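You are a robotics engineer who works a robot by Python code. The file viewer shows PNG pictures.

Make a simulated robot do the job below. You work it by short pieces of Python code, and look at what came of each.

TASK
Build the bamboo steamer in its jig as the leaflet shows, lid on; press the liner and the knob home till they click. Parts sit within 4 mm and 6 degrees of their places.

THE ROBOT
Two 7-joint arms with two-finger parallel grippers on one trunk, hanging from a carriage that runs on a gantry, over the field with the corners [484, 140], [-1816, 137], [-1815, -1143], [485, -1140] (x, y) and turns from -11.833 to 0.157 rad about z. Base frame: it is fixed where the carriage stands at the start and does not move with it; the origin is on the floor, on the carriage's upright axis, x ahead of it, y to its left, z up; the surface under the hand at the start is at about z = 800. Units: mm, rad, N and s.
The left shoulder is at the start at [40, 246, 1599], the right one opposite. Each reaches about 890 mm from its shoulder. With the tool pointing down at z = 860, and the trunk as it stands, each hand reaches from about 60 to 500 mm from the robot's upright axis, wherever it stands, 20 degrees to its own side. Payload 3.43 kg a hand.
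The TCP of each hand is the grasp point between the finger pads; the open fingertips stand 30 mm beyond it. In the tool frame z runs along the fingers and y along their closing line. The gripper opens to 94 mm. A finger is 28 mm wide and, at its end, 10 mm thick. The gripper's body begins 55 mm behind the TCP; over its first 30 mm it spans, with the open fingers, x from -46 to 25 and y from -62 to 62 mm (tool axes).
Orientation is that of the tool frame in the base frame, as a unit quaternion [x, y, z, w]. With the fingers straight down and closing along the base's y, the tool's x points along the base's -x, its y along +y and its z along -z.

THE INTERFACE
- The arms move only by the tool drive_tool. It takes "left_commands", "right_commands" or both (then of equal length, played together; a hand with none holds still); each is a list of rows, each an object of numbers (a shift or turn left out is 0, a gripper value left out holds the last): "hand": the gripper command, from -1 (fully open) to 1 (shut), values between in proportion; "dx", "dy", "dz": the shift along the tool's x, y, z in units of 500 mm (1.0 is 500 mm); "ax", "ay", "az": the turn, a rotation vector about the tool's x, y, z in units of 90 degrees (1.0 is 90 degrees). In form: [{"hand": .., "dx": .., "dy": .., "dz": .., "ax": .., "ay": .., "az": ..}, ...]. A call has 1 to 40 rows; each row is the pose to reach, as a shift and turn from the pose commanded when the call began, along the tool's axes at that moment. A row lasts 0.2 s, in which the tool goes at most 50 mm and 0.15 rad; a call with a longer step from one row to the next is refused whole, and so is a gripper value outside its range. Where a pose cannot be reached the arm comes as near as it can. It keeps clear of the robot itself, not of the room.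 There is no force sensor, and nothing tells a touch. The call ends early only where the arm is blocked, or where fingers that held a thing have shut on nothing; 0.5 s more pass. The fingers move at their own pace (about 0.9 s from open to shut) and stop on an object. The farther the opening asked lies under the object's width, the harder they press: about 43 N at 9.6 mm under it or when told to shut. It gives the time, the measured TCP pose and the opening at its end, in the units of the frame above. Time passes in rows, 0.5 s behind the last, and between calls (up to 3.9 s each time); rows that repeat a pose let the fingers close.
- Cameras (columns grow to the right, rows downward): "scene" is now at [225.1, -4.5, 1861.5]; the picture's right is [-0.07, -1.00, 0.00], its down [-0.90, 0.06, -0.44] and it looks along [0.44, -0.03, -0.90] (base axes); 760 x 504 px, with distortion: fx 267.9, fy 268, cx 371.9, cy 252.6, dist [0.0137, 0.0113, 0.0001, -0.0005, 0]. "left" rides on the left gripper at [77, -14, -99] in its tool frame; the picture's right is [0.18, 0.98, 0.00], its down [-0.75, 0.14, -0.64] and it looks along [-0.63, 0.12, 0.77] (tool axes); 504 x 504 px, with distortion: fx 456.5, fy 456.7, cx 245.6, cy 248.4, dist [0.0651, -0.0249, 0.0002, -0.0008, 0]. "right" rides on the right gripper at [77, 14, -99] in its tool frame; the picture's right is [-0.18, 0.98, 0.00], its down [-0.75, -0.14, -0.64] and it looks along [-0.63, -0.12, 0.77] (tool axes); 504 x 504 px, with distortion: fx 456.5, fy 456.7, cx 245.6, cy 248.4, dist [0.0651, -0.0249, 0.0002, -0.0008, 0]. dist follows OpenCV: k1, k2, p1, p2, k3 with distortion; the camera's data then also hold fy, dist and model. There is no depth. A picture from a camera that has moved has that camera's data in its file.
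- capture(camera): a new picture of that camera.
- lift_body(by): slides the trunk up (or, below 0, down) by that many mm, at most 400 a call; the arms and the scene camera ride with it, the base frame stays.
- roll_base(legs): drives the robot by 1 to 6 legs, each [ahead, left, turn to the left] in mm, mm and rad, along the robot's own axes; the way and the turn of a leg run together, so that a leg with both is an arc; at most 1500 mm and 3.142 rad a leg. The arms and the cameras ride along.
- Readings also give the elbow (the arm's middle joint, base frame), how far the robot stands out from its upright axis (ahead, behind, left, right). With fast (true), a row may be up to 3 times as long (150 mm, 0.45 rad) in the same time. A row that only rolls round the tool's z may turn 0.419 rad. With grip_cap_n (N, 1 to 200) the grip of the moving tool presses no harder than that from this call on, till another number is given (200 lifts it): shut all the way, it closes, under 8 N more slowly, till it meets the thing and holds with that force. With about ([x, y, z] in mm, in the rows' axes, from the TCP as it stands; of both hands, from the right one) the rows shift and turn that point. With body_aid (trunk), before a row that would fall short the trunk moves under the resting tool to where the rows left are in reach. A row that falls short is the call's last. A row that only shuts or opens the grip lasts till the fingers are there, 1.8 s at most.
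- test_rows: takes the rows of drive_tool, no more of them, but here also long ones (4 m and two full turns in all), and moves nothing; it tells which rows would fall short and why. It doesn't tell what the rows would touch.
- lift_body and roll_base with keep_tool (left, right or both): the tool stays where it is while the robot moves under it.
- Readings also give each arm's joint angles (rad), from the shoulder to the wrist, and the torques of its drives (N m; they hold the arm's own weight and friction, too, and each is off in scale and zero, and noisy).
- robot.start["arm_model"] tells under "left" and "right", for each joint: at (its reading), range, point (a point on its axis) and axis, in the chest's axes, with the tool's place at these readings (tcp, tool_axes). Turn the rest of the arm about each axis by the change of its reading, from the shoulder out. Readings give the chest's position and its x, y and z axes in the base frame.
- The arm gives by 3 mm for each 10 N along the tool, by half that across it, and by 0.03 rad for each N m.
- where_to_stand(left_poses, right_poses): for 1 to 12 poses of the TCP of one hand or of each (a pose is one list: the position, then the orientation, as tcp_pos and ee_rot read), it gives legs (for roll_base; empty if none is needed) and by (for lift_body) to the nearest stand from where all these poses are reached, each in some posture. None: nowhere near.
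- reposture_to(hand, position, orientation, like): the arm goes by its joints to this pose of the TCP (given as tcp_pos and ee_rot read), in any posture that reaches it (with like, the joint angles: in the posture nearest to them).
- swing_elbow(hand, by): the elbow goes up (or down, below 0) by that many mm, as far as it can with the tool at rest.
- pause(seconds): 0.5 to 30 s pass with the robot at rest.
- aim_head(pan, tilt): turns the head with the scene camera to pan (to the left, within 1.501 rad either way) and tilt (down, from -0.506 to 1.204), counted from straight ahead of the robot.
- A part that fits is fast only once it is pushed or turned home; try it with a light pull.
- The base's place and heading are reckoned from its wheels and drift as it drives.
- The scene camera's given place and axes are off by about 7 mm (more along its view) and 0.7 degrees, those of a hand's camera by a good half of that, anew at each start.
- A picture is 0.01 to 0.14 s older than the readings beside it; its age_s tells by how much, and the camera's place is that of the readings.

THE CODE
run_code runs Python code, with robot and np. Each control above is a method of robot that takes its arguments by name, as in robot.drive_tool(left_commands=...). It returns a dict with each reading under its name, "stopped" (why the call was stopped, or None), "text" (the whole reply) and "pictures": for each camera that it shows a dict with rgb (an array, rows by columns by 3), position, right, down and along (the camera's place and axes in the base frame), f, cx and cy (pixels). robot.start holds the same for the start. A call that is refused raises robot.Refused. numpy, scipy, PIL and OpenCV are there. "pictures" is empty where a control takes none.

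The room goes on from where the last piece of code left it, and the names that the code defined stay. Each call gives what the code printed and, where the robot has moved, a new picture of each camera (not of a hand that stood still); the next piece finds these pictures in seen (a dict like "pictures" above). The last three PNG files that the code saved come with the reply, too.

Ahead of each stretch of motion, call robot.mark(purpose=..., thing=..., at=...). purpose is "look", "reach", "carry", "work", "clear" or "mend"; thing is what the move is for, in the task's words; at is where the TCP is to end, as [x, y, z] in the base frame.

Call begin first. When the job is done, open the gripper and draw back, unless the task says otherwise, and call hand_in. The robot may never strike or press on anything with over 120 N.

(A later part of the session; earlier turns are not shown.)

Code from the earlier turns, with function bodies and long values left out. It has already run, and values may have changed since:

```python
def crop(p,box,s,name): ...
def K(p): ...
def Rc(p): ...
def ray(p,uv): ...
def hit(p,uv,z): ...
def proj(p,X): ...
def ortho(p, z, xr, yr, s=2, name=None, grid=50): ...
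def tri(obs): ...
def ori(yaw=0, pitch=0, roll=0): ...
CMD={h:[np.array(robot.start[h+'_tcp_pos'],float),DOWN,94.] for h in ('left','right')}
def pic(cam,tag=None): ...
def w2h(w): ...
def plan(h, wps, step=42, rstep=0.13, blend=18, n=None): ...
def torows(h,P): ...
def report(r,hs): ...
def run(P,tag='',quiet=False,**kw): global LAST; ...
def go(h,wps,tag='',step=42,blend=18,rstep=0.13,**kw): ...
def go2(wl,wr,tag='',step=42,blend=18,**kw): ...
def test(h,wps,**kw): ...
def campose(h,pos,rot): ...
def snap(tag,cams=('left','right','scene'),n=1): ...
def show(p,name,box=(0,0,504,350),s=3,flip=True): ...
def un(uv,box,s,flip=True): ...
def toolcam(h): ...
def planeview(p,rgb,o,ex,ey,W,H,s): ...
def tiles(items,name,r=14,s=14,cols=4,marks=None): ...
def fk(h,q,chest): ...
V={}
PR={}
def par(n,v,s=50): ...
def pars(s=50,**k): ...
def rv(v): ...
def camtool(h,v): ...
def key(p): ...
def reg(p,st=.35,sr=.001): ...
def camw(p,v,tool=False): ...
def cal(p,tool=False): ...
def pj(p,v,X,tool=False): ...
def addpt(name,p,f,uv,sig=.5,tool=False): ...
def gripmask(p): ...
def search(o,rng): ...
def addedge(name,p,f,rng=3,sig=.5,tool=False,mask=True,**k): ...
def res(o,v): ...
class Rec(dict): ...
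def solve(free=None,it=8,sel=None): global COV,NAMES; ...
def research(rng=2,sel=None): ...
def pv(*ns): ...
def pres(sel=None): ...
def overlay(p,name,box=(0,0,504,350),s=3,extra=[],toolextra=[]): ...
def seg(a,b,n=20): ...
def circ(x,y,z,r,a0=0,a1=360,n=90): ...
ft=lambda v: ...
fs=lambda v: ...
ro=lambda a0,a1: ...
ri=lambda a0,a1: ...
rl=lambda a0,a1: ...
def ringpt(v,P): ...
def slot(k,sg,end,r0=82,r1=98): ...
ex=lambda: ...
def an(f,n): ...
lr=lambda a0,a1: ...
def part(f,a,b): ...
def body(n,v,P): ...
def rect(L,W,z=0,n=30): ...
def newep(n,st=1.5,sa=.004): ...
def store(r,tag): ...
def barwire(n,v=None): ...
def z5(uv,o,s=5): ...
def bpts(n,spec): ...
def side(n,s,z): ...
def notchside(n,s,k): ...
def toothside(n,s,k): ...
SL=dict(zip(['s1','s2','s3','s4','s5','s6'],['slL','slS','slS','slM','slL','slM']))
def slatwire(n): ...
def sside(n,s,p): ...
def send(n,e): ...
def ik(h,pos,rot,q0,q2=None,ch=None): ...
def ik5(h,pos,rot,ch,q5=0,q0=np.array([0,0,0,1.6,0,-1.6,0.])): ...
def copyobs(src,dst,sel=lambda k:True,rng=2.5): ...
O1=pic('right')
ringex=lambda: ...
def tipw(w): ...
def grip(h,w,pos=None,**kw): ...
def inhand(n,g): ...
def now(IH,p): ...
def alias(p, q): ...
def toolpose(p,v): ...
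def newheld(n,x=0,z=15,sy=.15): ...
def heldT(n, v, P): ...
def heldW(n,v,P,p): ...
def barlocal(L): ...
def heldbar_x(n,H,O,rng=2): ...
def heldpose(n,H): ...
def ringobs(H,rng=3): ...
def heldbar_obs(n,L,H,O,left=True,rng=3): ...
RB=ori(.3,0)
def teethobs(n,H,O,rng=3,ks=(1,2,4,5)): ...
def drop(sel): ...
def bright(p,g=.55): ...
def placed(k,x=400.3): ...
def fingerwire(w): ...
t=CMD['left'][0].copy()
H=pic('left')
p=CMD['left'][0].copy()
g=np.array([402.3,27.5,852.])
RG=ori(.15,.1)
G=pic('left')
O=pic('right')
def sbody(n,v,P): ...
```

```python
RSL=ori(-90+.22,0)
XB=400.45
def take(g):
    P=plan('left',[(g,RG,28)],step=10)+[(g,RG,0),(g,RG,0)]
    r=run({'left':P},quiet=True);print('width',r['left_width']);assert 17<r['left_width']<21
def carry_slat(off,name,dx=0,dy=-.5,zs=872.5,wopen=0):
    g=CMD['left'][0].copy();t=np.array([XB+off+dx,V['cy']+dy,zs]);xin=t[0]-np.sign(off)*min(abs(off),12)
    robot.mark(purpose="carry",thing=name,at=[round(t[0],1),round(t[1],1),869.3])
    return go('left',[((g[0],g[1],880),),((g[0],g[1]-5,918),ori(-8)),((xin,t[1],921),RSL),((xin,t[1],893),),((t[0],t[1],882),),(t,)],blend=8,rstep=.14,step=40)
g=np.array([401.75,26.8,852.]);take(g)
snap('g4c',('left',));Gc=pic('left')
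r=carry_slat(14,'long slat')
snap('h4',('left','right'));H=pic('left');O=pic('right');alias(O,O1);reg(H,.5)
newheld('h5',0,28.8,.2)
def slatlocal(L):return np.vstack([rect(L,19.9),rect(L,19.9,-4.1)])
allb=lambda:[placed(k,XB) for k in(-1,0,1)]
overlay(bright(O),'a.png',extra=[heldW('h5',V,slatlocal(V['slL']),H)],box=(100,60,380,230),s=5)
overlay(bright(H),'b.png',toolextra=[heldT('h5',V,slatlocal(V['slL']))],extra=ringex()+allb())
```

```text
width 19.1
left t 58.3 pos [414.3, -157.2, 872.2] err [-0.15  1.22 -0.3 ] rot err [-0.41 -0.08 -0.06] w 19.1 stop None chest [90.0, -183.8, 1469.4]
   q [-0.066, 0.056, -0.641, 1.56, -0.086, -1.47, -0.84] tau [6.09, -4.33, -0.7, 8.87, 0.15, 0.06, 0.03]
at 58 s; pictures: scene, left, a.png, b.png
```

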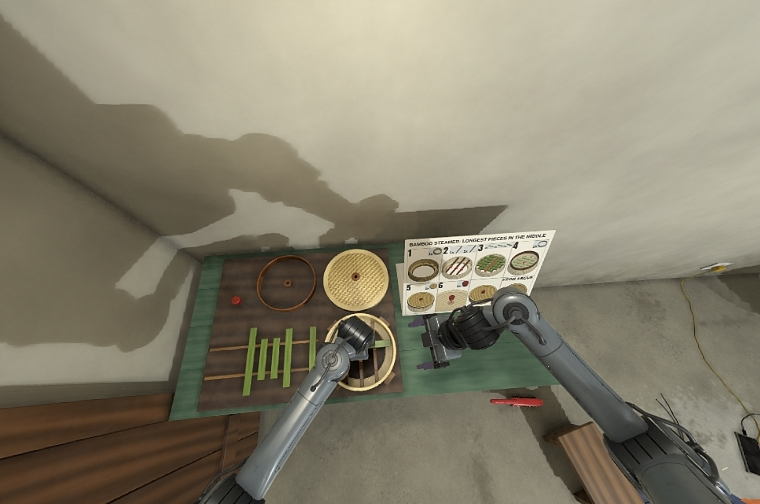

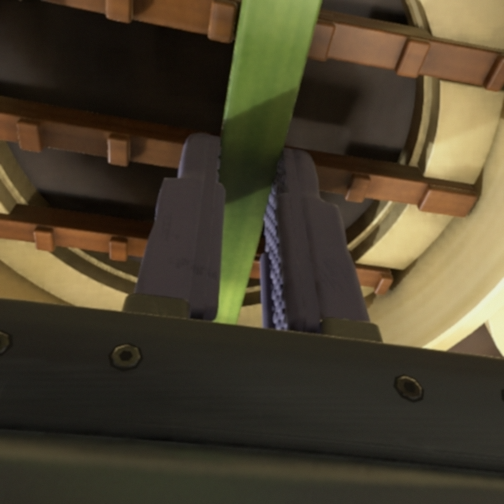

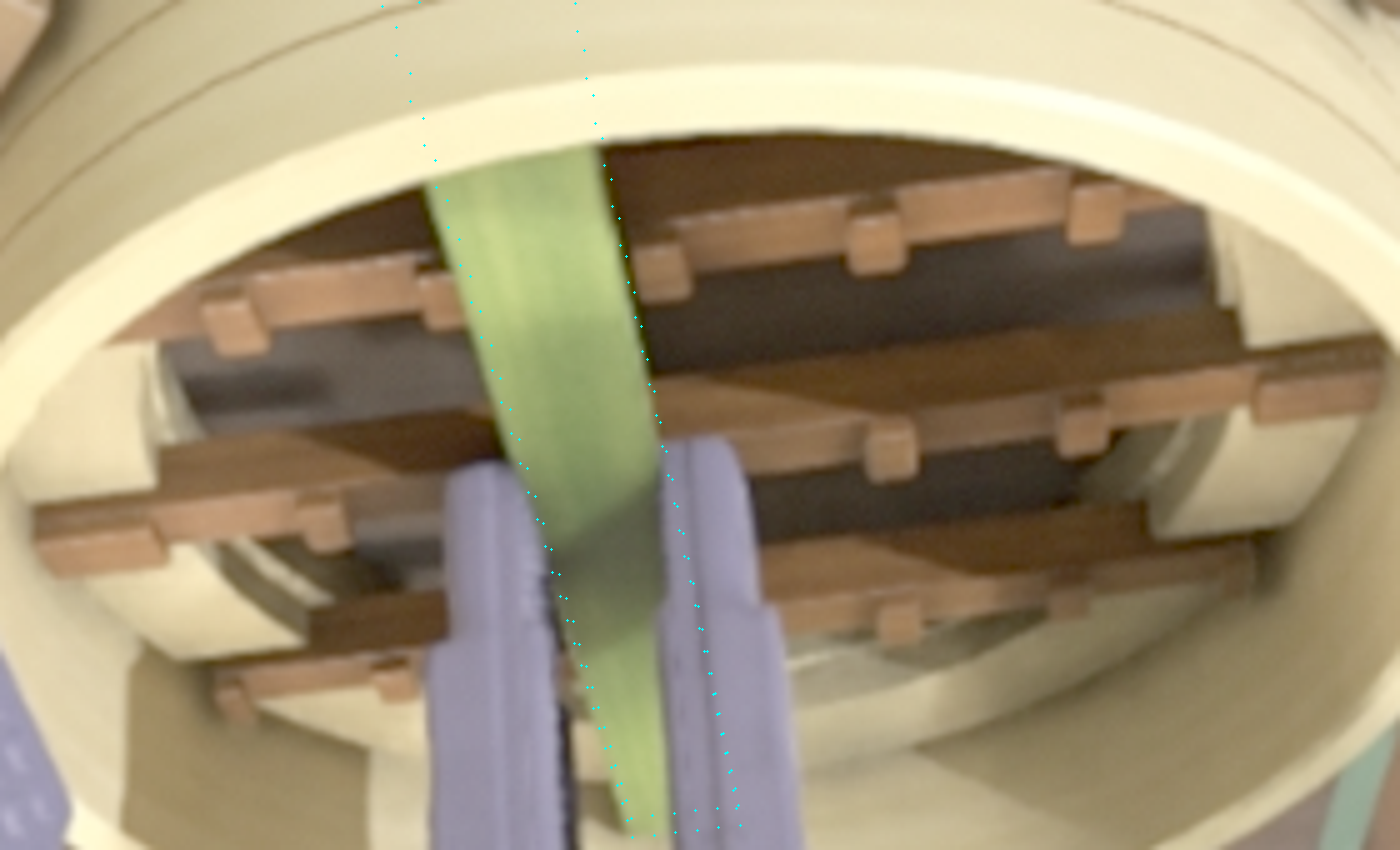

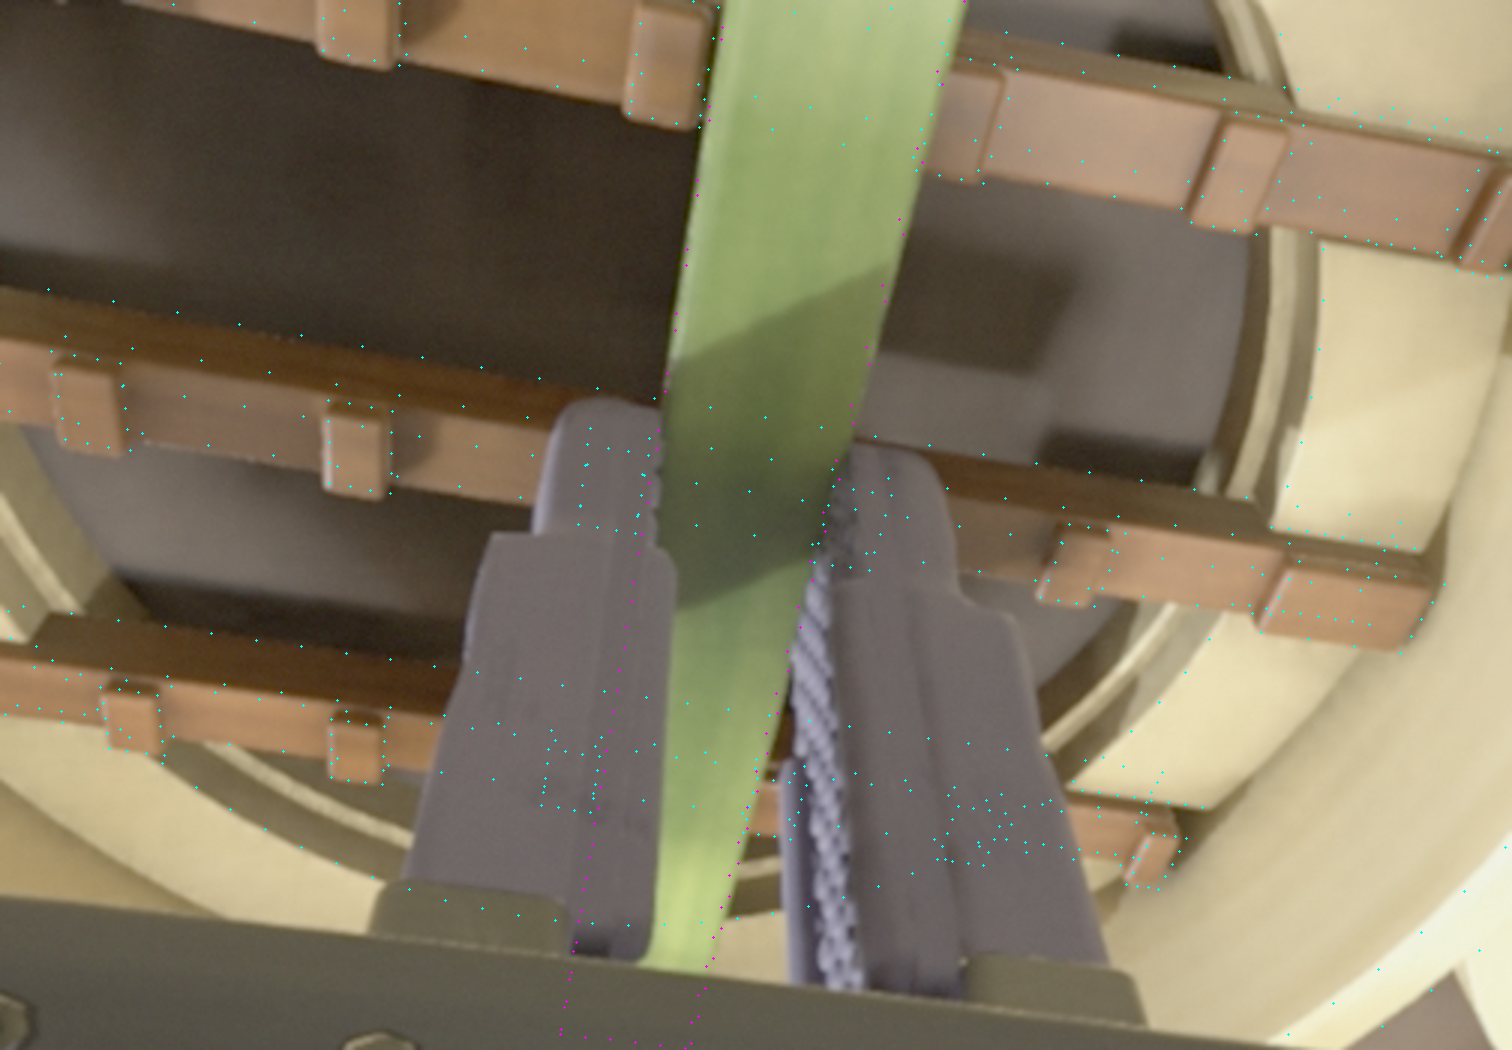

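```python
Og=pic('right','g4')
for k in(-1,0,1):par('p%dx'%k,400.45,1);par('p%dy'%k,0,.4)
par('pz',837.5,1)
def pb(k,v,P):
    P=np.array(P,float).reshape(-1,3);return np.c_[v['p%dx'%k]+P[:,0],v['cy']+45*k+v['p%dy'%k]+P[:,1]+v['cyaw']*P[:,0],v['pz']+P[:,2]]
for k in(-1,0,1):
    for j in range(1,6):
        for s in(-1,1):addedge('pb%d_%d%d'%(k,j,s),Og,(lambda k,j,s:lambda v:pb(k,v,seg(((j-3)*28+s*3.1,1,-.2),((j-3)*28+s*3.1,3,-.2),3)))(k,j,s),1.5,neff=1,tw=(-.5,.5))
        addedge('pb%d_%dt'%(k,j),Og,(lambda k,j:lambda v:pb(k,v,seg(((j-3)*28-1,4.8,0),((j-3)*28+1,4.8,0),3)))(k,j),1.5,neff=1)
def slatfit(n,H,O,off,filled=()):
    for s in(-1,1):
        addedge(n+'s%d'%s,H,(lambda s:lambda v:heldT(n,v,seg((-52,s*v['slw']/2,-v['slt']*(s<0)-.3),(-18,s*v['slw']/2,-v['slt']*(s<0)-.3))))(s),3,tool=True)
        if abs(off)<60:addedge(n+'o%d'%s,O,(lambda s:lambda v:heldW(n,v,seg((20,s*v['slw']/2,-2),(45,s*v['slw']/2,-2)),H))(s),2.5,neff=4)
    for k in(-1,0,1):
        for j in range(6):
            x=(j-2.5)*28
            if abs(x-off)<5 or any(abs(x-f)<5 for f in filled) or abs(x)>50:continue
            addedge('pbn%d_%d'%(k,j),H,(lambda k,x:lambda v:pb(k,v,seg((x-5,-4.9,-4.7),(x+5,-4.9,-4.7),6)))(k,x),3,neff=1.5)
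        for j in range(1,6):
            x=(j-3)*28
            if abs(x-off)<20:continue
            addedge('pbt%d_%d'%(k,j),H,(lambda k,x:lambda v:pb(k,v,seg((x-1.5,-4.8,0),(x+1.5,-4.8,0),4)))(k,x),3,neff=1)
            for s in(-1,1):addedge('pbx%d_%d%d'%(k,j,s),H,(lambda k,x:lambda v:pb(k,v,seg((x,-3.5,-.2),(x,3,-.2),5)))(k,x+s*3.1),3,neff=.7,sig=.8)
    solve(it=5)
    P=heldW(n,V,[(0,0,0),(-45,0,0),(45,0,0)],H);tx=np.array([V['p0x'],V['p1x'],V['p-1x']])+off
    print('slat centre',P[0],'x err mid,left,right',P[:,0]-tx,'y err %.2f'%(P[0,1]-V['cy']));pv('p-1x','p0x','p1x','pz',n+'_y',n+'_z',n+'_w',*[key(H)+str(i) for i in range(6)])
    e=P[:,0]-tx;return (e.max()+e.min())/2,P[0,1]-V['cy']
ex_,ey_=slatfit('h5',H,O,14)
assert abs(ex_)<1 and abs(ey_)<1.2
t=CMD['left'][0]-[ex_,ey_,0]
r=run({'left':[(np.array([t[0],t[1],z]),RSL,0) for z in(871,869.2)]})
snap('h4d',('left','right'));Hd=pic('left');Od=pic('right');alias(Od,O1);reg(Hd,.5)
slatfit('h5',Hd,Od,14)
overlay(bright(Hd),'b.png')
show(bright(Od),'a.png',(100,60,380,230),5,False)
```

```text
slat centre [ 414.76 -158.11  845.92] x err mid,left,right [0.51 0.31 0.37] y err -0.16
p-1x=400.52±0.25  p0x=400.25±0.24  p1x=400.32±0.25  pz=837.82±0.39  h5_y=-0.09±0.10  h5_z=26.49±0.73  h5_w=0.05±0.09  left_h4_0=0.44±0.24  left_h4_1=0.34±0.31  left_h4_2=-0.09±0.31  left_h4_3=0.01±0.06  left_h4_4=-0.01±0.06  left_h4_5=-0.01±0.05
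left t 58.8 pos [414.0, -158.1, 869.9] err [-0.04  0.15  0.7 ] rot err [-0.41 -0.08 -0.06] w 19.1 stop None chest [90.1, -183.7, 1469.4]
   q [-0.065, 0.056, -0.642, 1.553, -0.084, -1.464, -0.84] tau [6.36, -3.9, -1.53, 8.07, 0.08, 0.29, 0.0]
slat centre [ 414.43 -157.94  843.47] x err mid,left,right [ 0.3  -0.07  0.21] y err 0.09
p-1x=400.38±0.23  p0x=400.13±0.22  p1x=400.35±0.23  pz=837.91±0.38  h5_y=-0.07±0.10  h5_z=26.06±0.67  h5_w=0.10±0.08  left_h4d_0=0.48±0.22  left_h4d_1=0.40±0.27  left_h4d_2=0.33±0.30  left_h4d_3=0.00±0.06  left_h4d_4=-0.02±0.06  left_h4d_5=-0.03±0.05
at 59 s; pictures: scene, b.png, a.png
```

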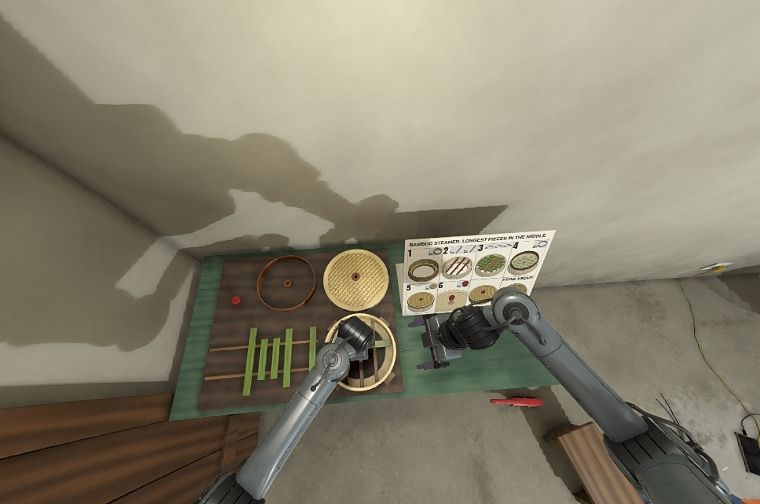

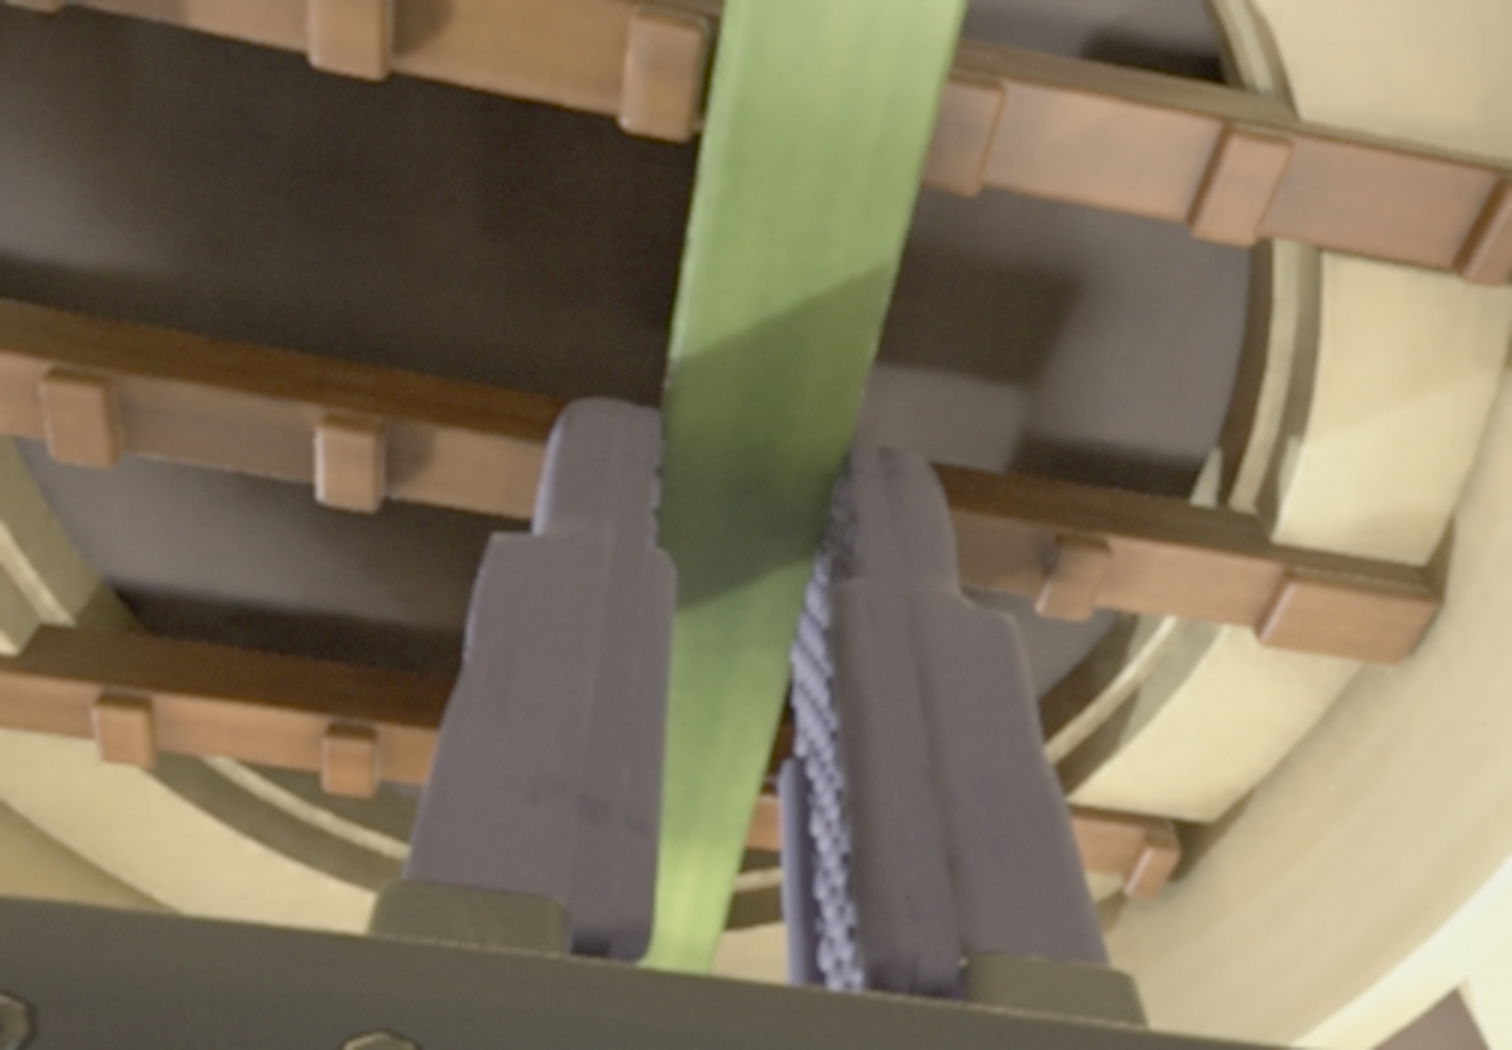

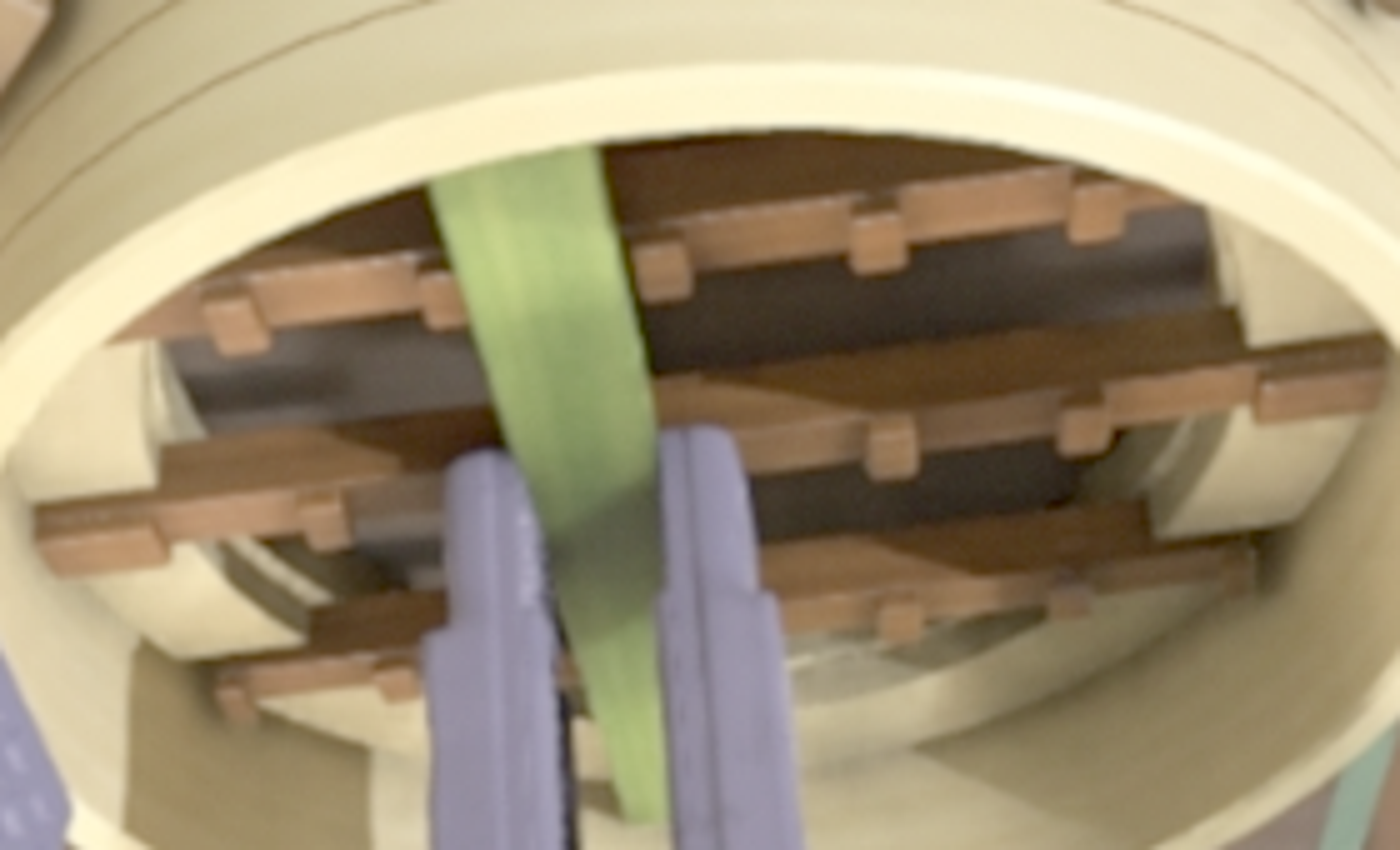

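```python
def release(name,tag,w=25.5):
    p=CMD['left'][0].copy()
    robot.mark(purpose="clear",thing=name,at=[round(p[0]),round(p[1]),920])
    r=run({'left':[(p+[0,0,.2],RSL,w)]})
    snap(tag,('left','right'));H=pic('left');O=pic('right');alias(O,O1);return H,O
def pslat(off,z=837.3):
    L={14:V['slL'],42:V['slM'],70:V['slS']}[abs(off)];P=rect(L,19.9);return np.c_[400.3+off+P[:,1],V['cy']+P[:,0],P[:,2]+z]
H,O=release('long slat','r4')
overlay(bright(H),'b.png',extra=[pslat(14)]);overlay(bright(O),'a.png',extra=[pslat(14)],box=(100,60,380,230),s=5)
```

```text
left t 59.6 pos [413.8, -158.0, 869.7] err [-0.24  0.25  0.3 ] rot err [ 0.24 -0.08 -0.22] w 26.0 stop None chest [90.1, -183.8, 1469.4]
   q [-0.061, 0.059, -0.651, 1.552, -0.08, -1.468, -0.834] tau [4.97, -4.98, -0.21, 8.93, 0.08, -0.01, -0.07]
at 60 s; pictures: scene, left, b.png, a.png
```

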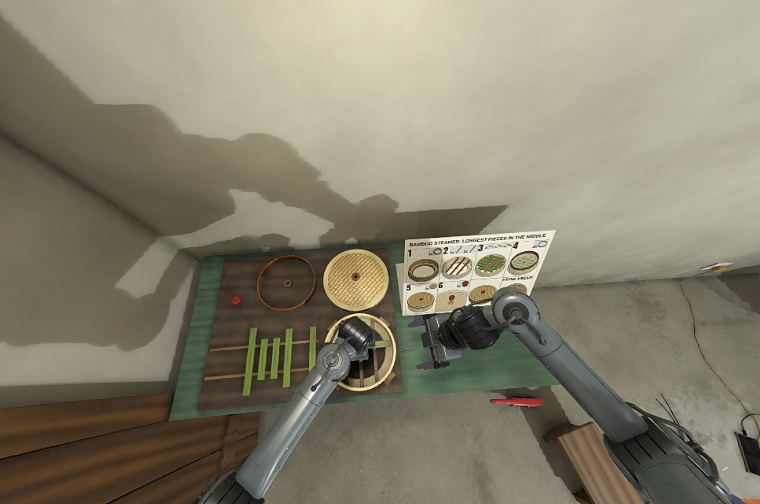

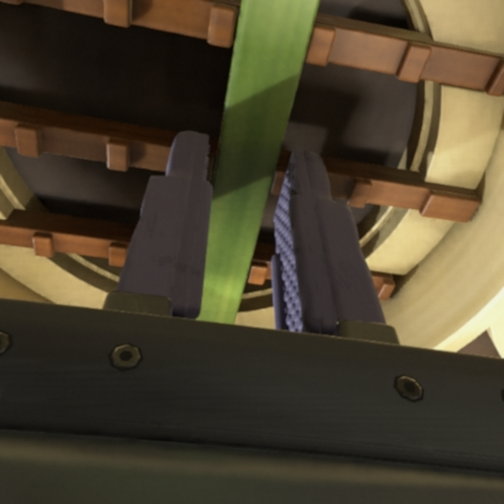

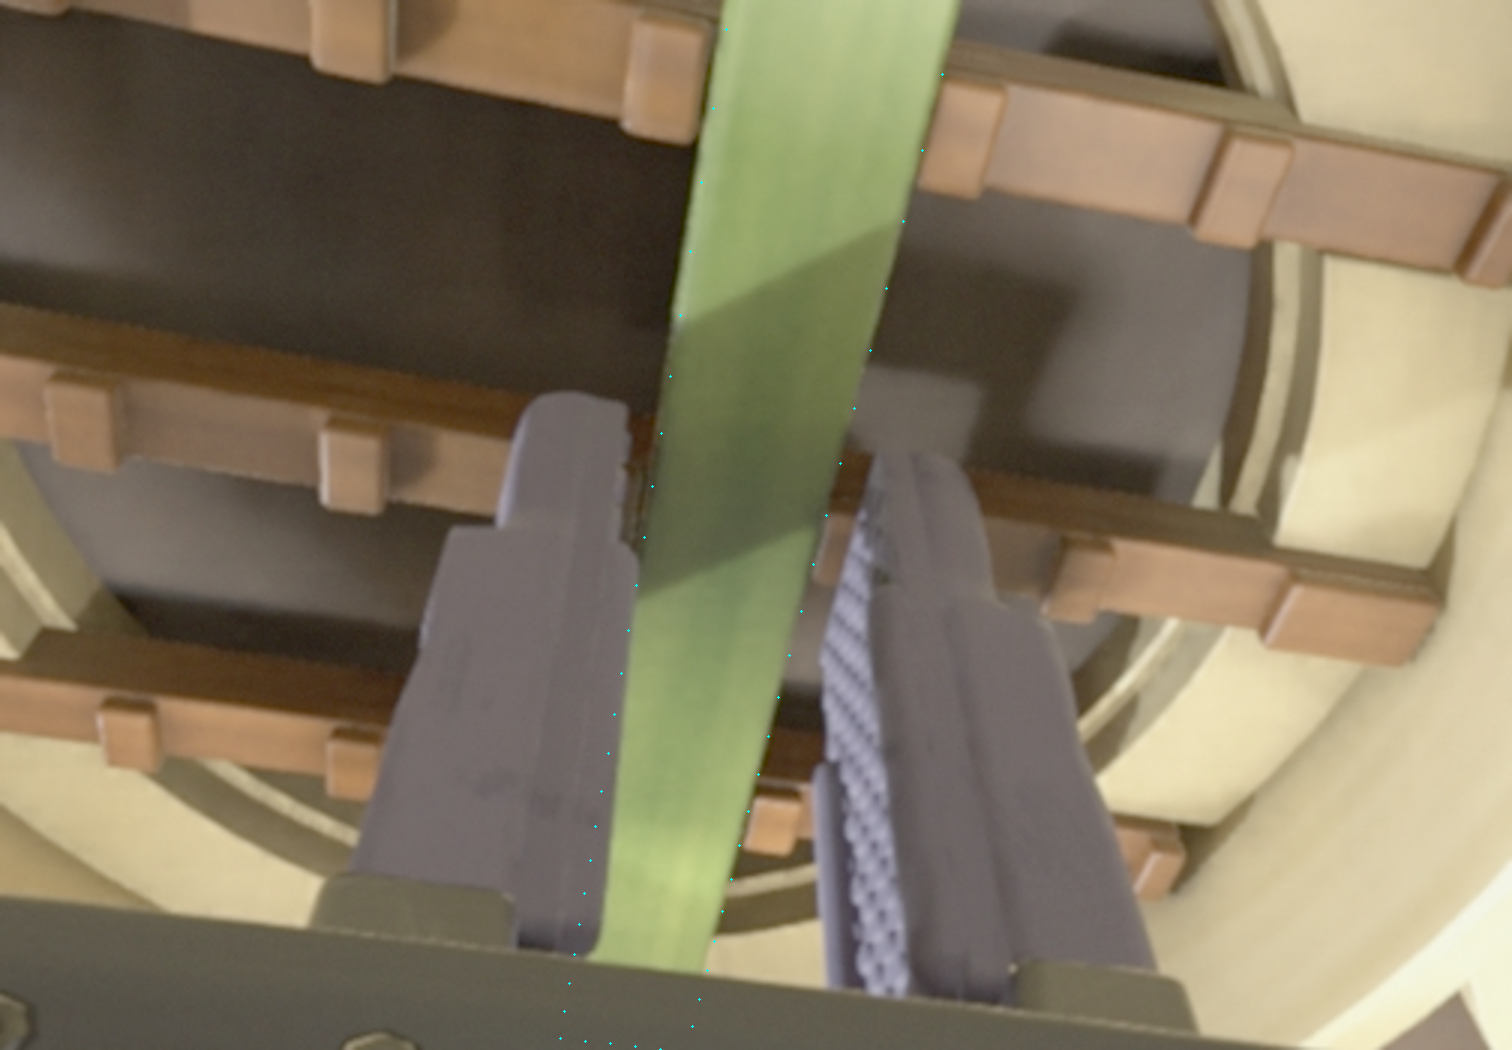

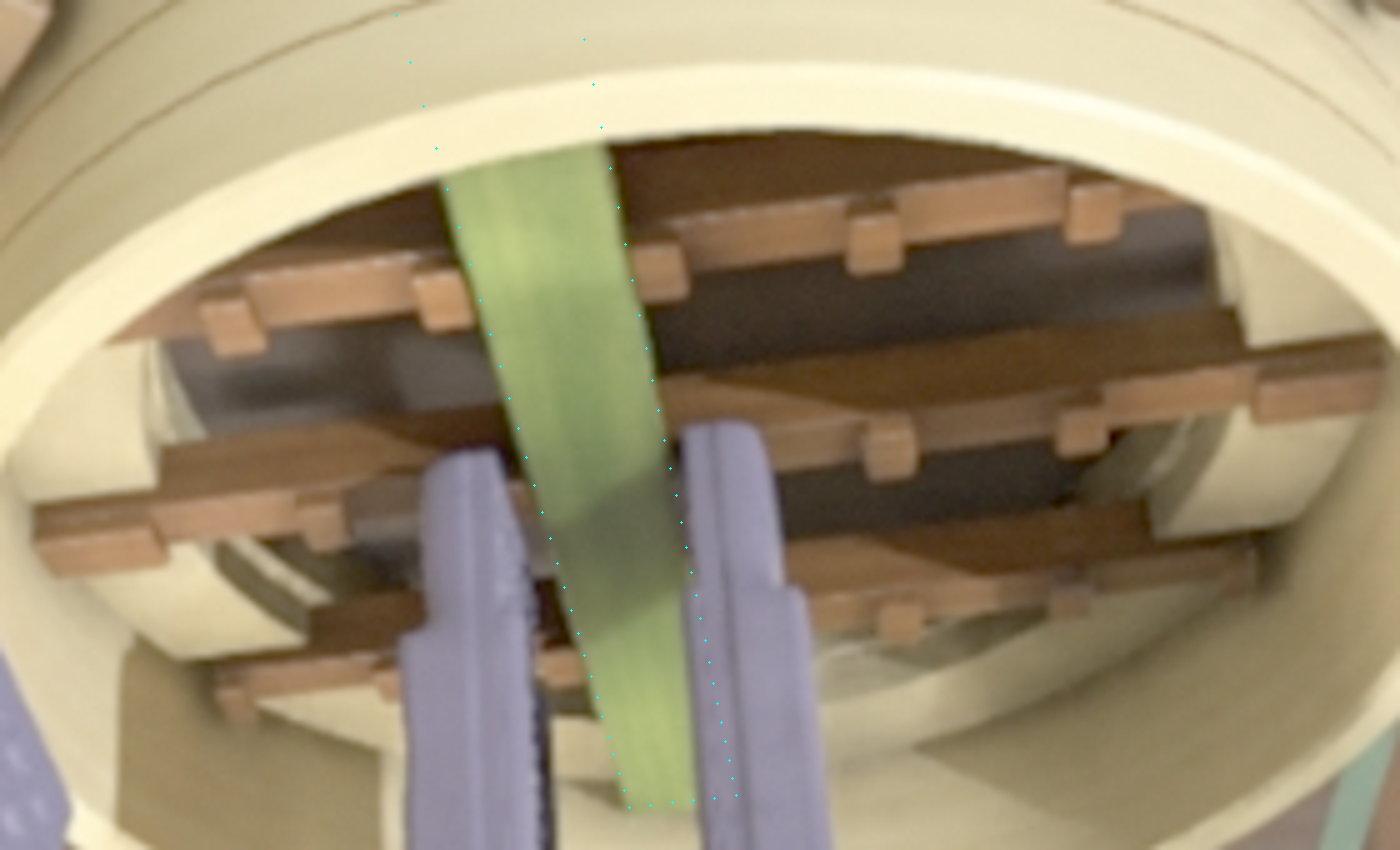

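```python
def fetch(n,name):
    c=sbody(n,V,[(0,0,0)])[0];g=np.array([c[0]-.2,c[1]-.5,852.]);p=CMD['left'][0].copy()
    robot.mark(purpose="reach",thing=name,at=g.round(1).tolist())
    P=plan('left',[((p[0],p[1],905),),((p[0]+(g[0]-p[0])*.1,p[1]+15,922),ori(-84),28),((g[0],g[1],905),RG),(g,)],step=44,rstep=.145,blend=8)
    # slow last stretch
    P=plan('left',[((p[0],p[1],905),),((p[0]+(g[0]-p[0])*.1,p[1]+15,924),ori(-84),28),((g[0],g[1],912),RG),(g+[0,0,5],)],step=44,rstep=.145,blend=8)+[(g+[0,0,1],RG,28),(g,RG,28)]
    r=run({'left':P});snap('g'+n,('left',));G=pic('left')
    for m in SLEFT:
        if abs(int(m[1])-int(n[1]))<=2:
            for s in(-1,1):addedge('%s_s%d'%(m,s),G,sside(m,s,G),4,neff=4)
            addedge('%s_e1'%m,G,send(m,1),3,neff=2)
    solve(free=lambda k:k.startswith(key(G)),it=4);pv(*[key(G)+str(i) for i in range(6)])
    r=run({'left':[(g,RG,0),(g,RG,0)]},quiet=True);print('width',r['left_width']);assert 17<r['left_width']<21
    SLEFT.remove(n);T,R=toolpose(G,V);d=(c-T)@R;newheld('h'+n,d[0],d[2],.2);PR['h'+n+'_x']=(d[0],.3);PR['h'+n+'_z']=(d[2],.3);PR['h'+n+'_p']=(0,.002);print('in hand',d)
def hover(n,off,name):
    global H,O
    r=carry_slat(off,name,dx=-.5,dy=-.35,zs=871)
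    snap('h'+n,('left','right'));H=pic('left');O=pic('right');alias(O,O1);reg(H,.5)
    e=slatfit('h'+n,H,O,off,FILLED)
    overlay(bright(H),'b.png',toolextra=[heldT('h'+n,V,slatlocal(V[SL[n]]))],extra=allb());overlay(bright(O),'a.png',extra=[heldW('h'+n,V,slatlocal(V[SL[n]]),H)],box=(100,60,380,230),s=5)
    return e
SLEFT=['s1','s2','s3','s4','s6'];FILLED=[14]
fetch('s1','second long slat');e=hover('s1',-14,'second long slat')
```

```text
left t 63.3 pos [402.7, 179.1, 852.9] err [ 1.05 -0.11  0.9 ] rot err [-0.11 -0.24 -0.26] w 29.1 stop None chest [90.1, -183.8, 1469.7]
   q [-0.202, -0.15, 0.393, 1.649, 0.314, -1.393, -0.726] tau [4.93, 2.01, -0.84, 8.34, -0.07, 0.04, 0.06]
left_gs1_0=0.25±0.24  left_gs1_1=-0.22±0.06  left_gs1_2=0.18±0.20  left_gs1_3=-0.01±0.06  left_gs1_4=-0.01±0.06  left_gs1_5=-0.03±0.05
width 18.9
in hand [ 0.07  0.71 28.73]
left t 67.9 pos [385.8, -157.0, 870.1] err [-0.15  1.38 -0.9 ] rot err [-0.16 -0.16 -0.06] w 18.9 stop None chest [90.1, -183.9, 1469.8]
   q [-0.112, 0.105, -0.693, 1.618, -0.08, -1.463, -0.785] tau [3.64, -3.56, 0.35, 8.57, 0.04, 0.12, -0.03]
slat centre [ 386.55 -157.71  842.48] x err mid,left,right [0.48 0.07 0.41] y err 0.38
p-1x=400.29±0.21  p0x=400.07±0.20  p1x=400.33±0.21  pz=837.68±0.34  hs1_y=0.08±0.08  hs1_z=28.43±0.28  hs1_w=0.05±0.09  left_hs1_0=0.55±0.20  left_hs1_1=0.58±0.24  left_hs1_2=-0.09±0.26  left_hs1_3=0.00±0.06  left_hs1_4=-0.01±0.06  left_hs1_5=0.02±0.05
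at 68 s; pictures: scene, left, b.png, a.png
```

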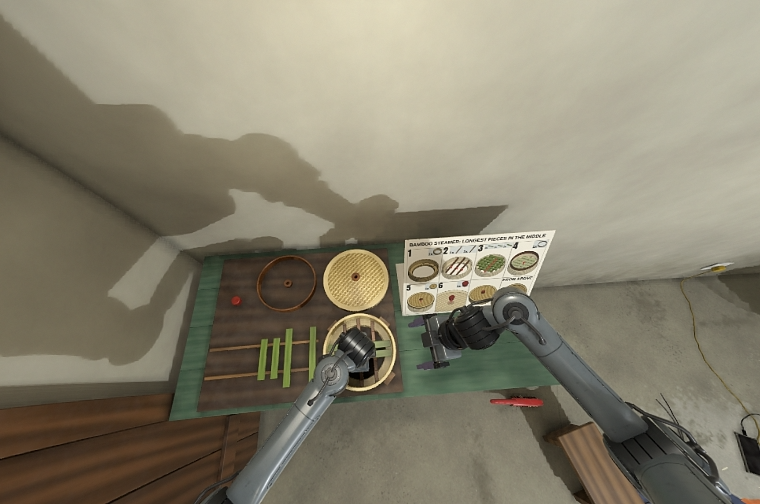

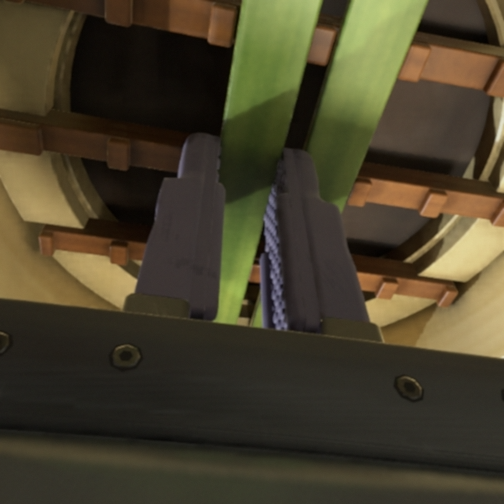

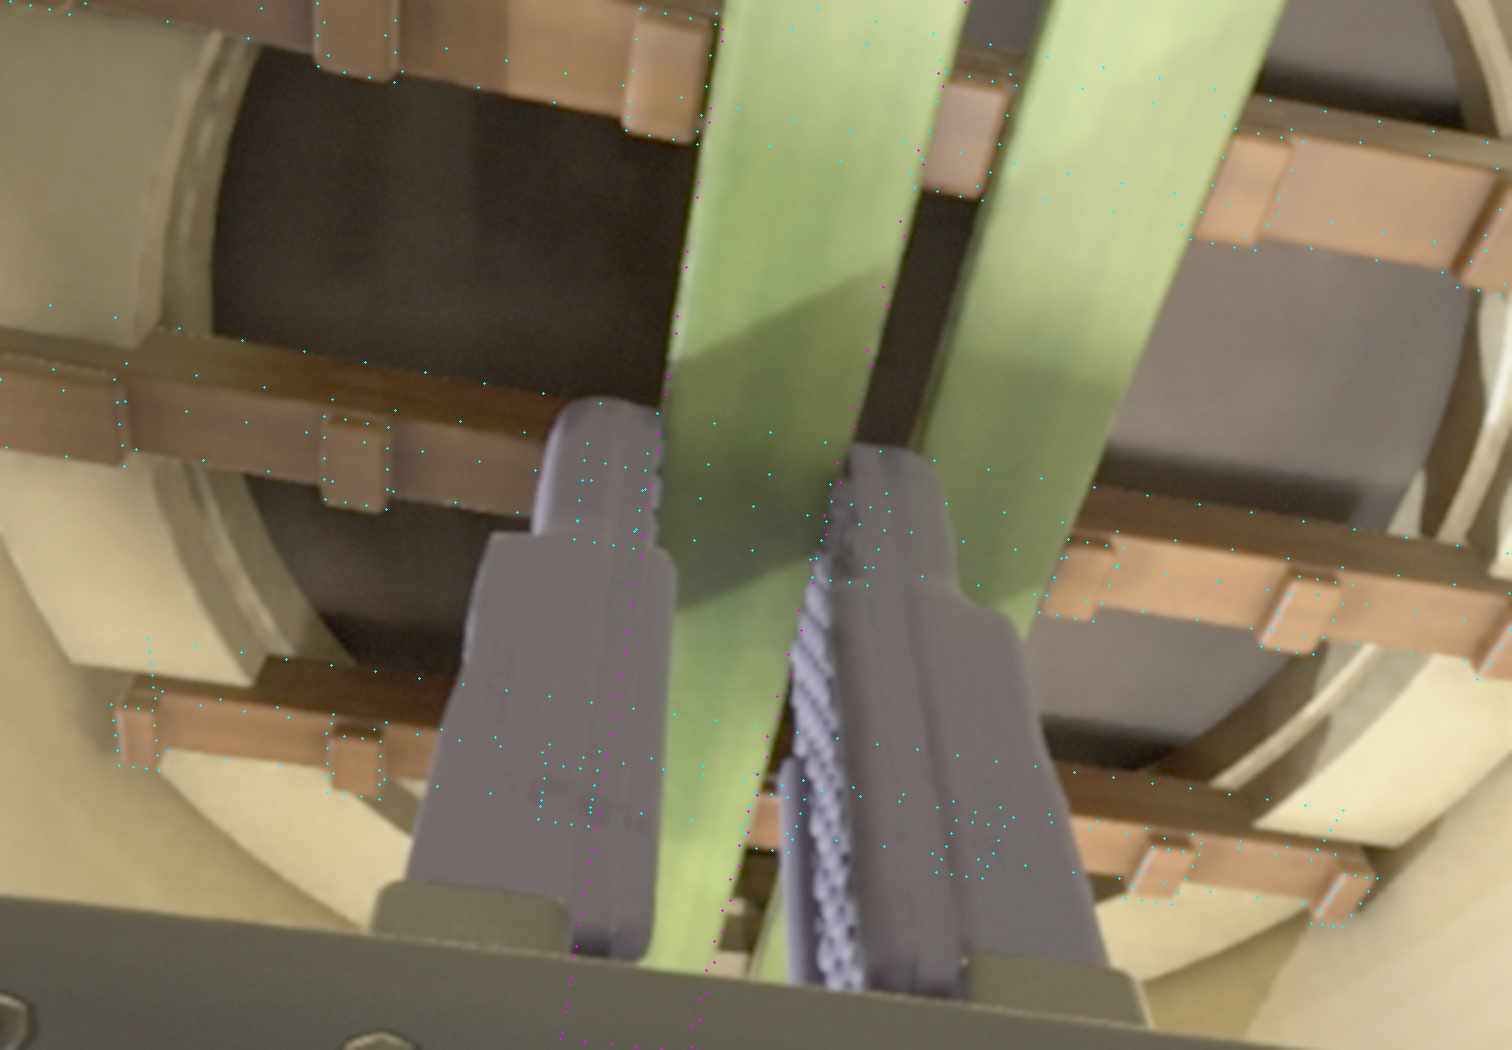

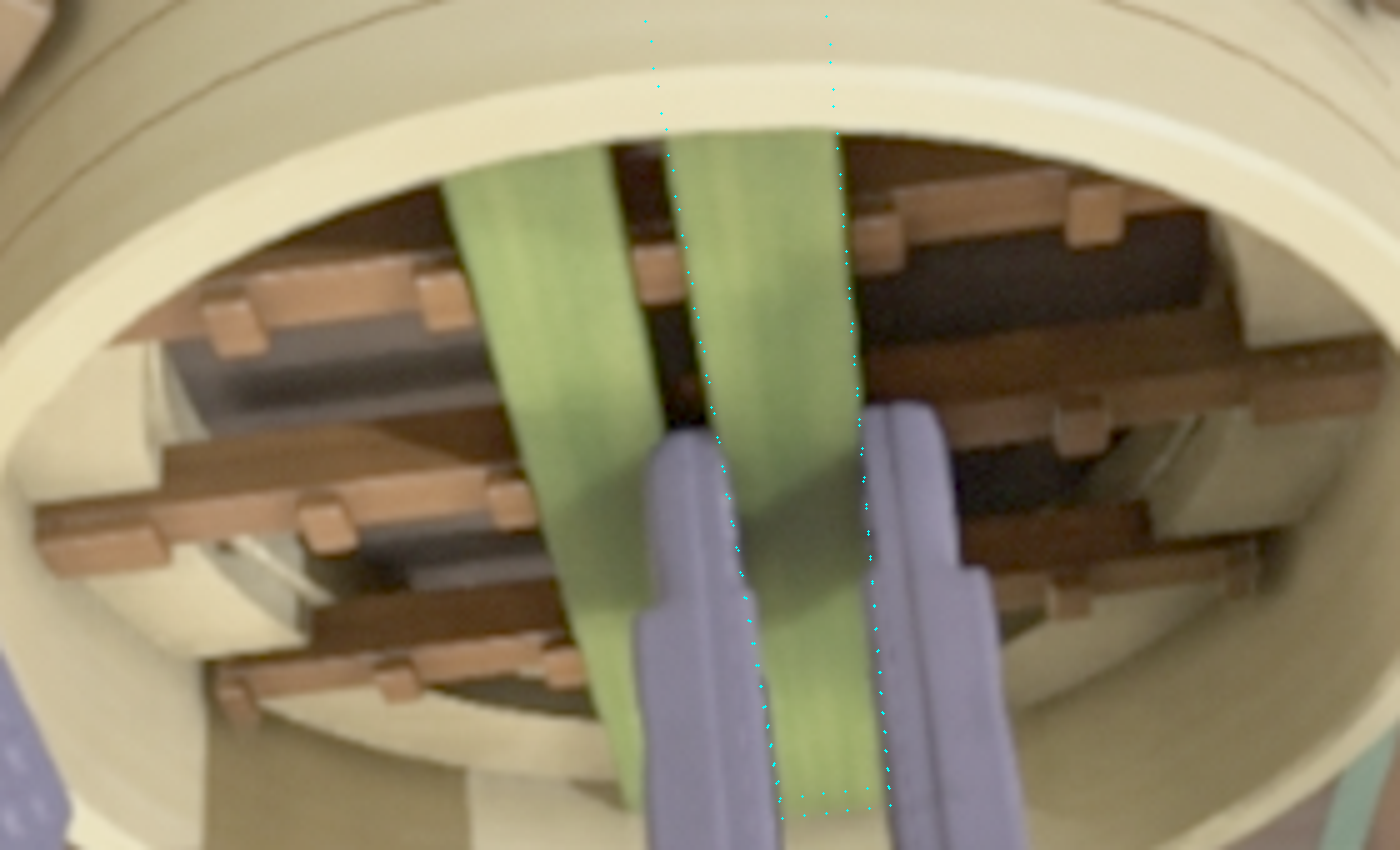

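```python
def settle(n,off,name,e,w=25):
    global H,O
    assert abs(e[0])<1.2 and abs(e[1])<1.2
    t=CMD['left'][0]-[e[0],e[1],0];t[2]=869.7
    r=run({'left':[(t,RSL,0),(t,RSL,0)]},quiet=True)
    robot.mark(purpose="clear",thing=name,at=[round(t[0]),round(t[1]),920])
    r=run({'left':[(t,RSL,w)]})
    snap('r'+n,('left','right'));H=pic('left');O=pic('right');alias(O,O1);FILLED.append(off)
    overlay(bright(H),'b.png',extra=[pslat(f,838) for f in FILLED]);overlay(bright(O),'a.png',extra=[pslat(f,838) for f in FILLED],box=(100,60,380,230),s=5)
settle('s1',-14,'second long slat',e)
```

```text
left t 69.2 pos [386.1, -157.1, 870.1] err [0.43 1.66 0.4 ] rot err [-0.08 -0.24 -0.06] w 25.0 stop None chest [90.2, -183.8, 1469.7]
   q [-0.108, 0.106, -0.698, 1.618, -0.079, -1.461, -0.782] tau [3.18, -3.95, -0.36, 7.53, 0.06, 0.14, -0.03]
at 69 s; pictures: scene, left, b.png, a.png
```

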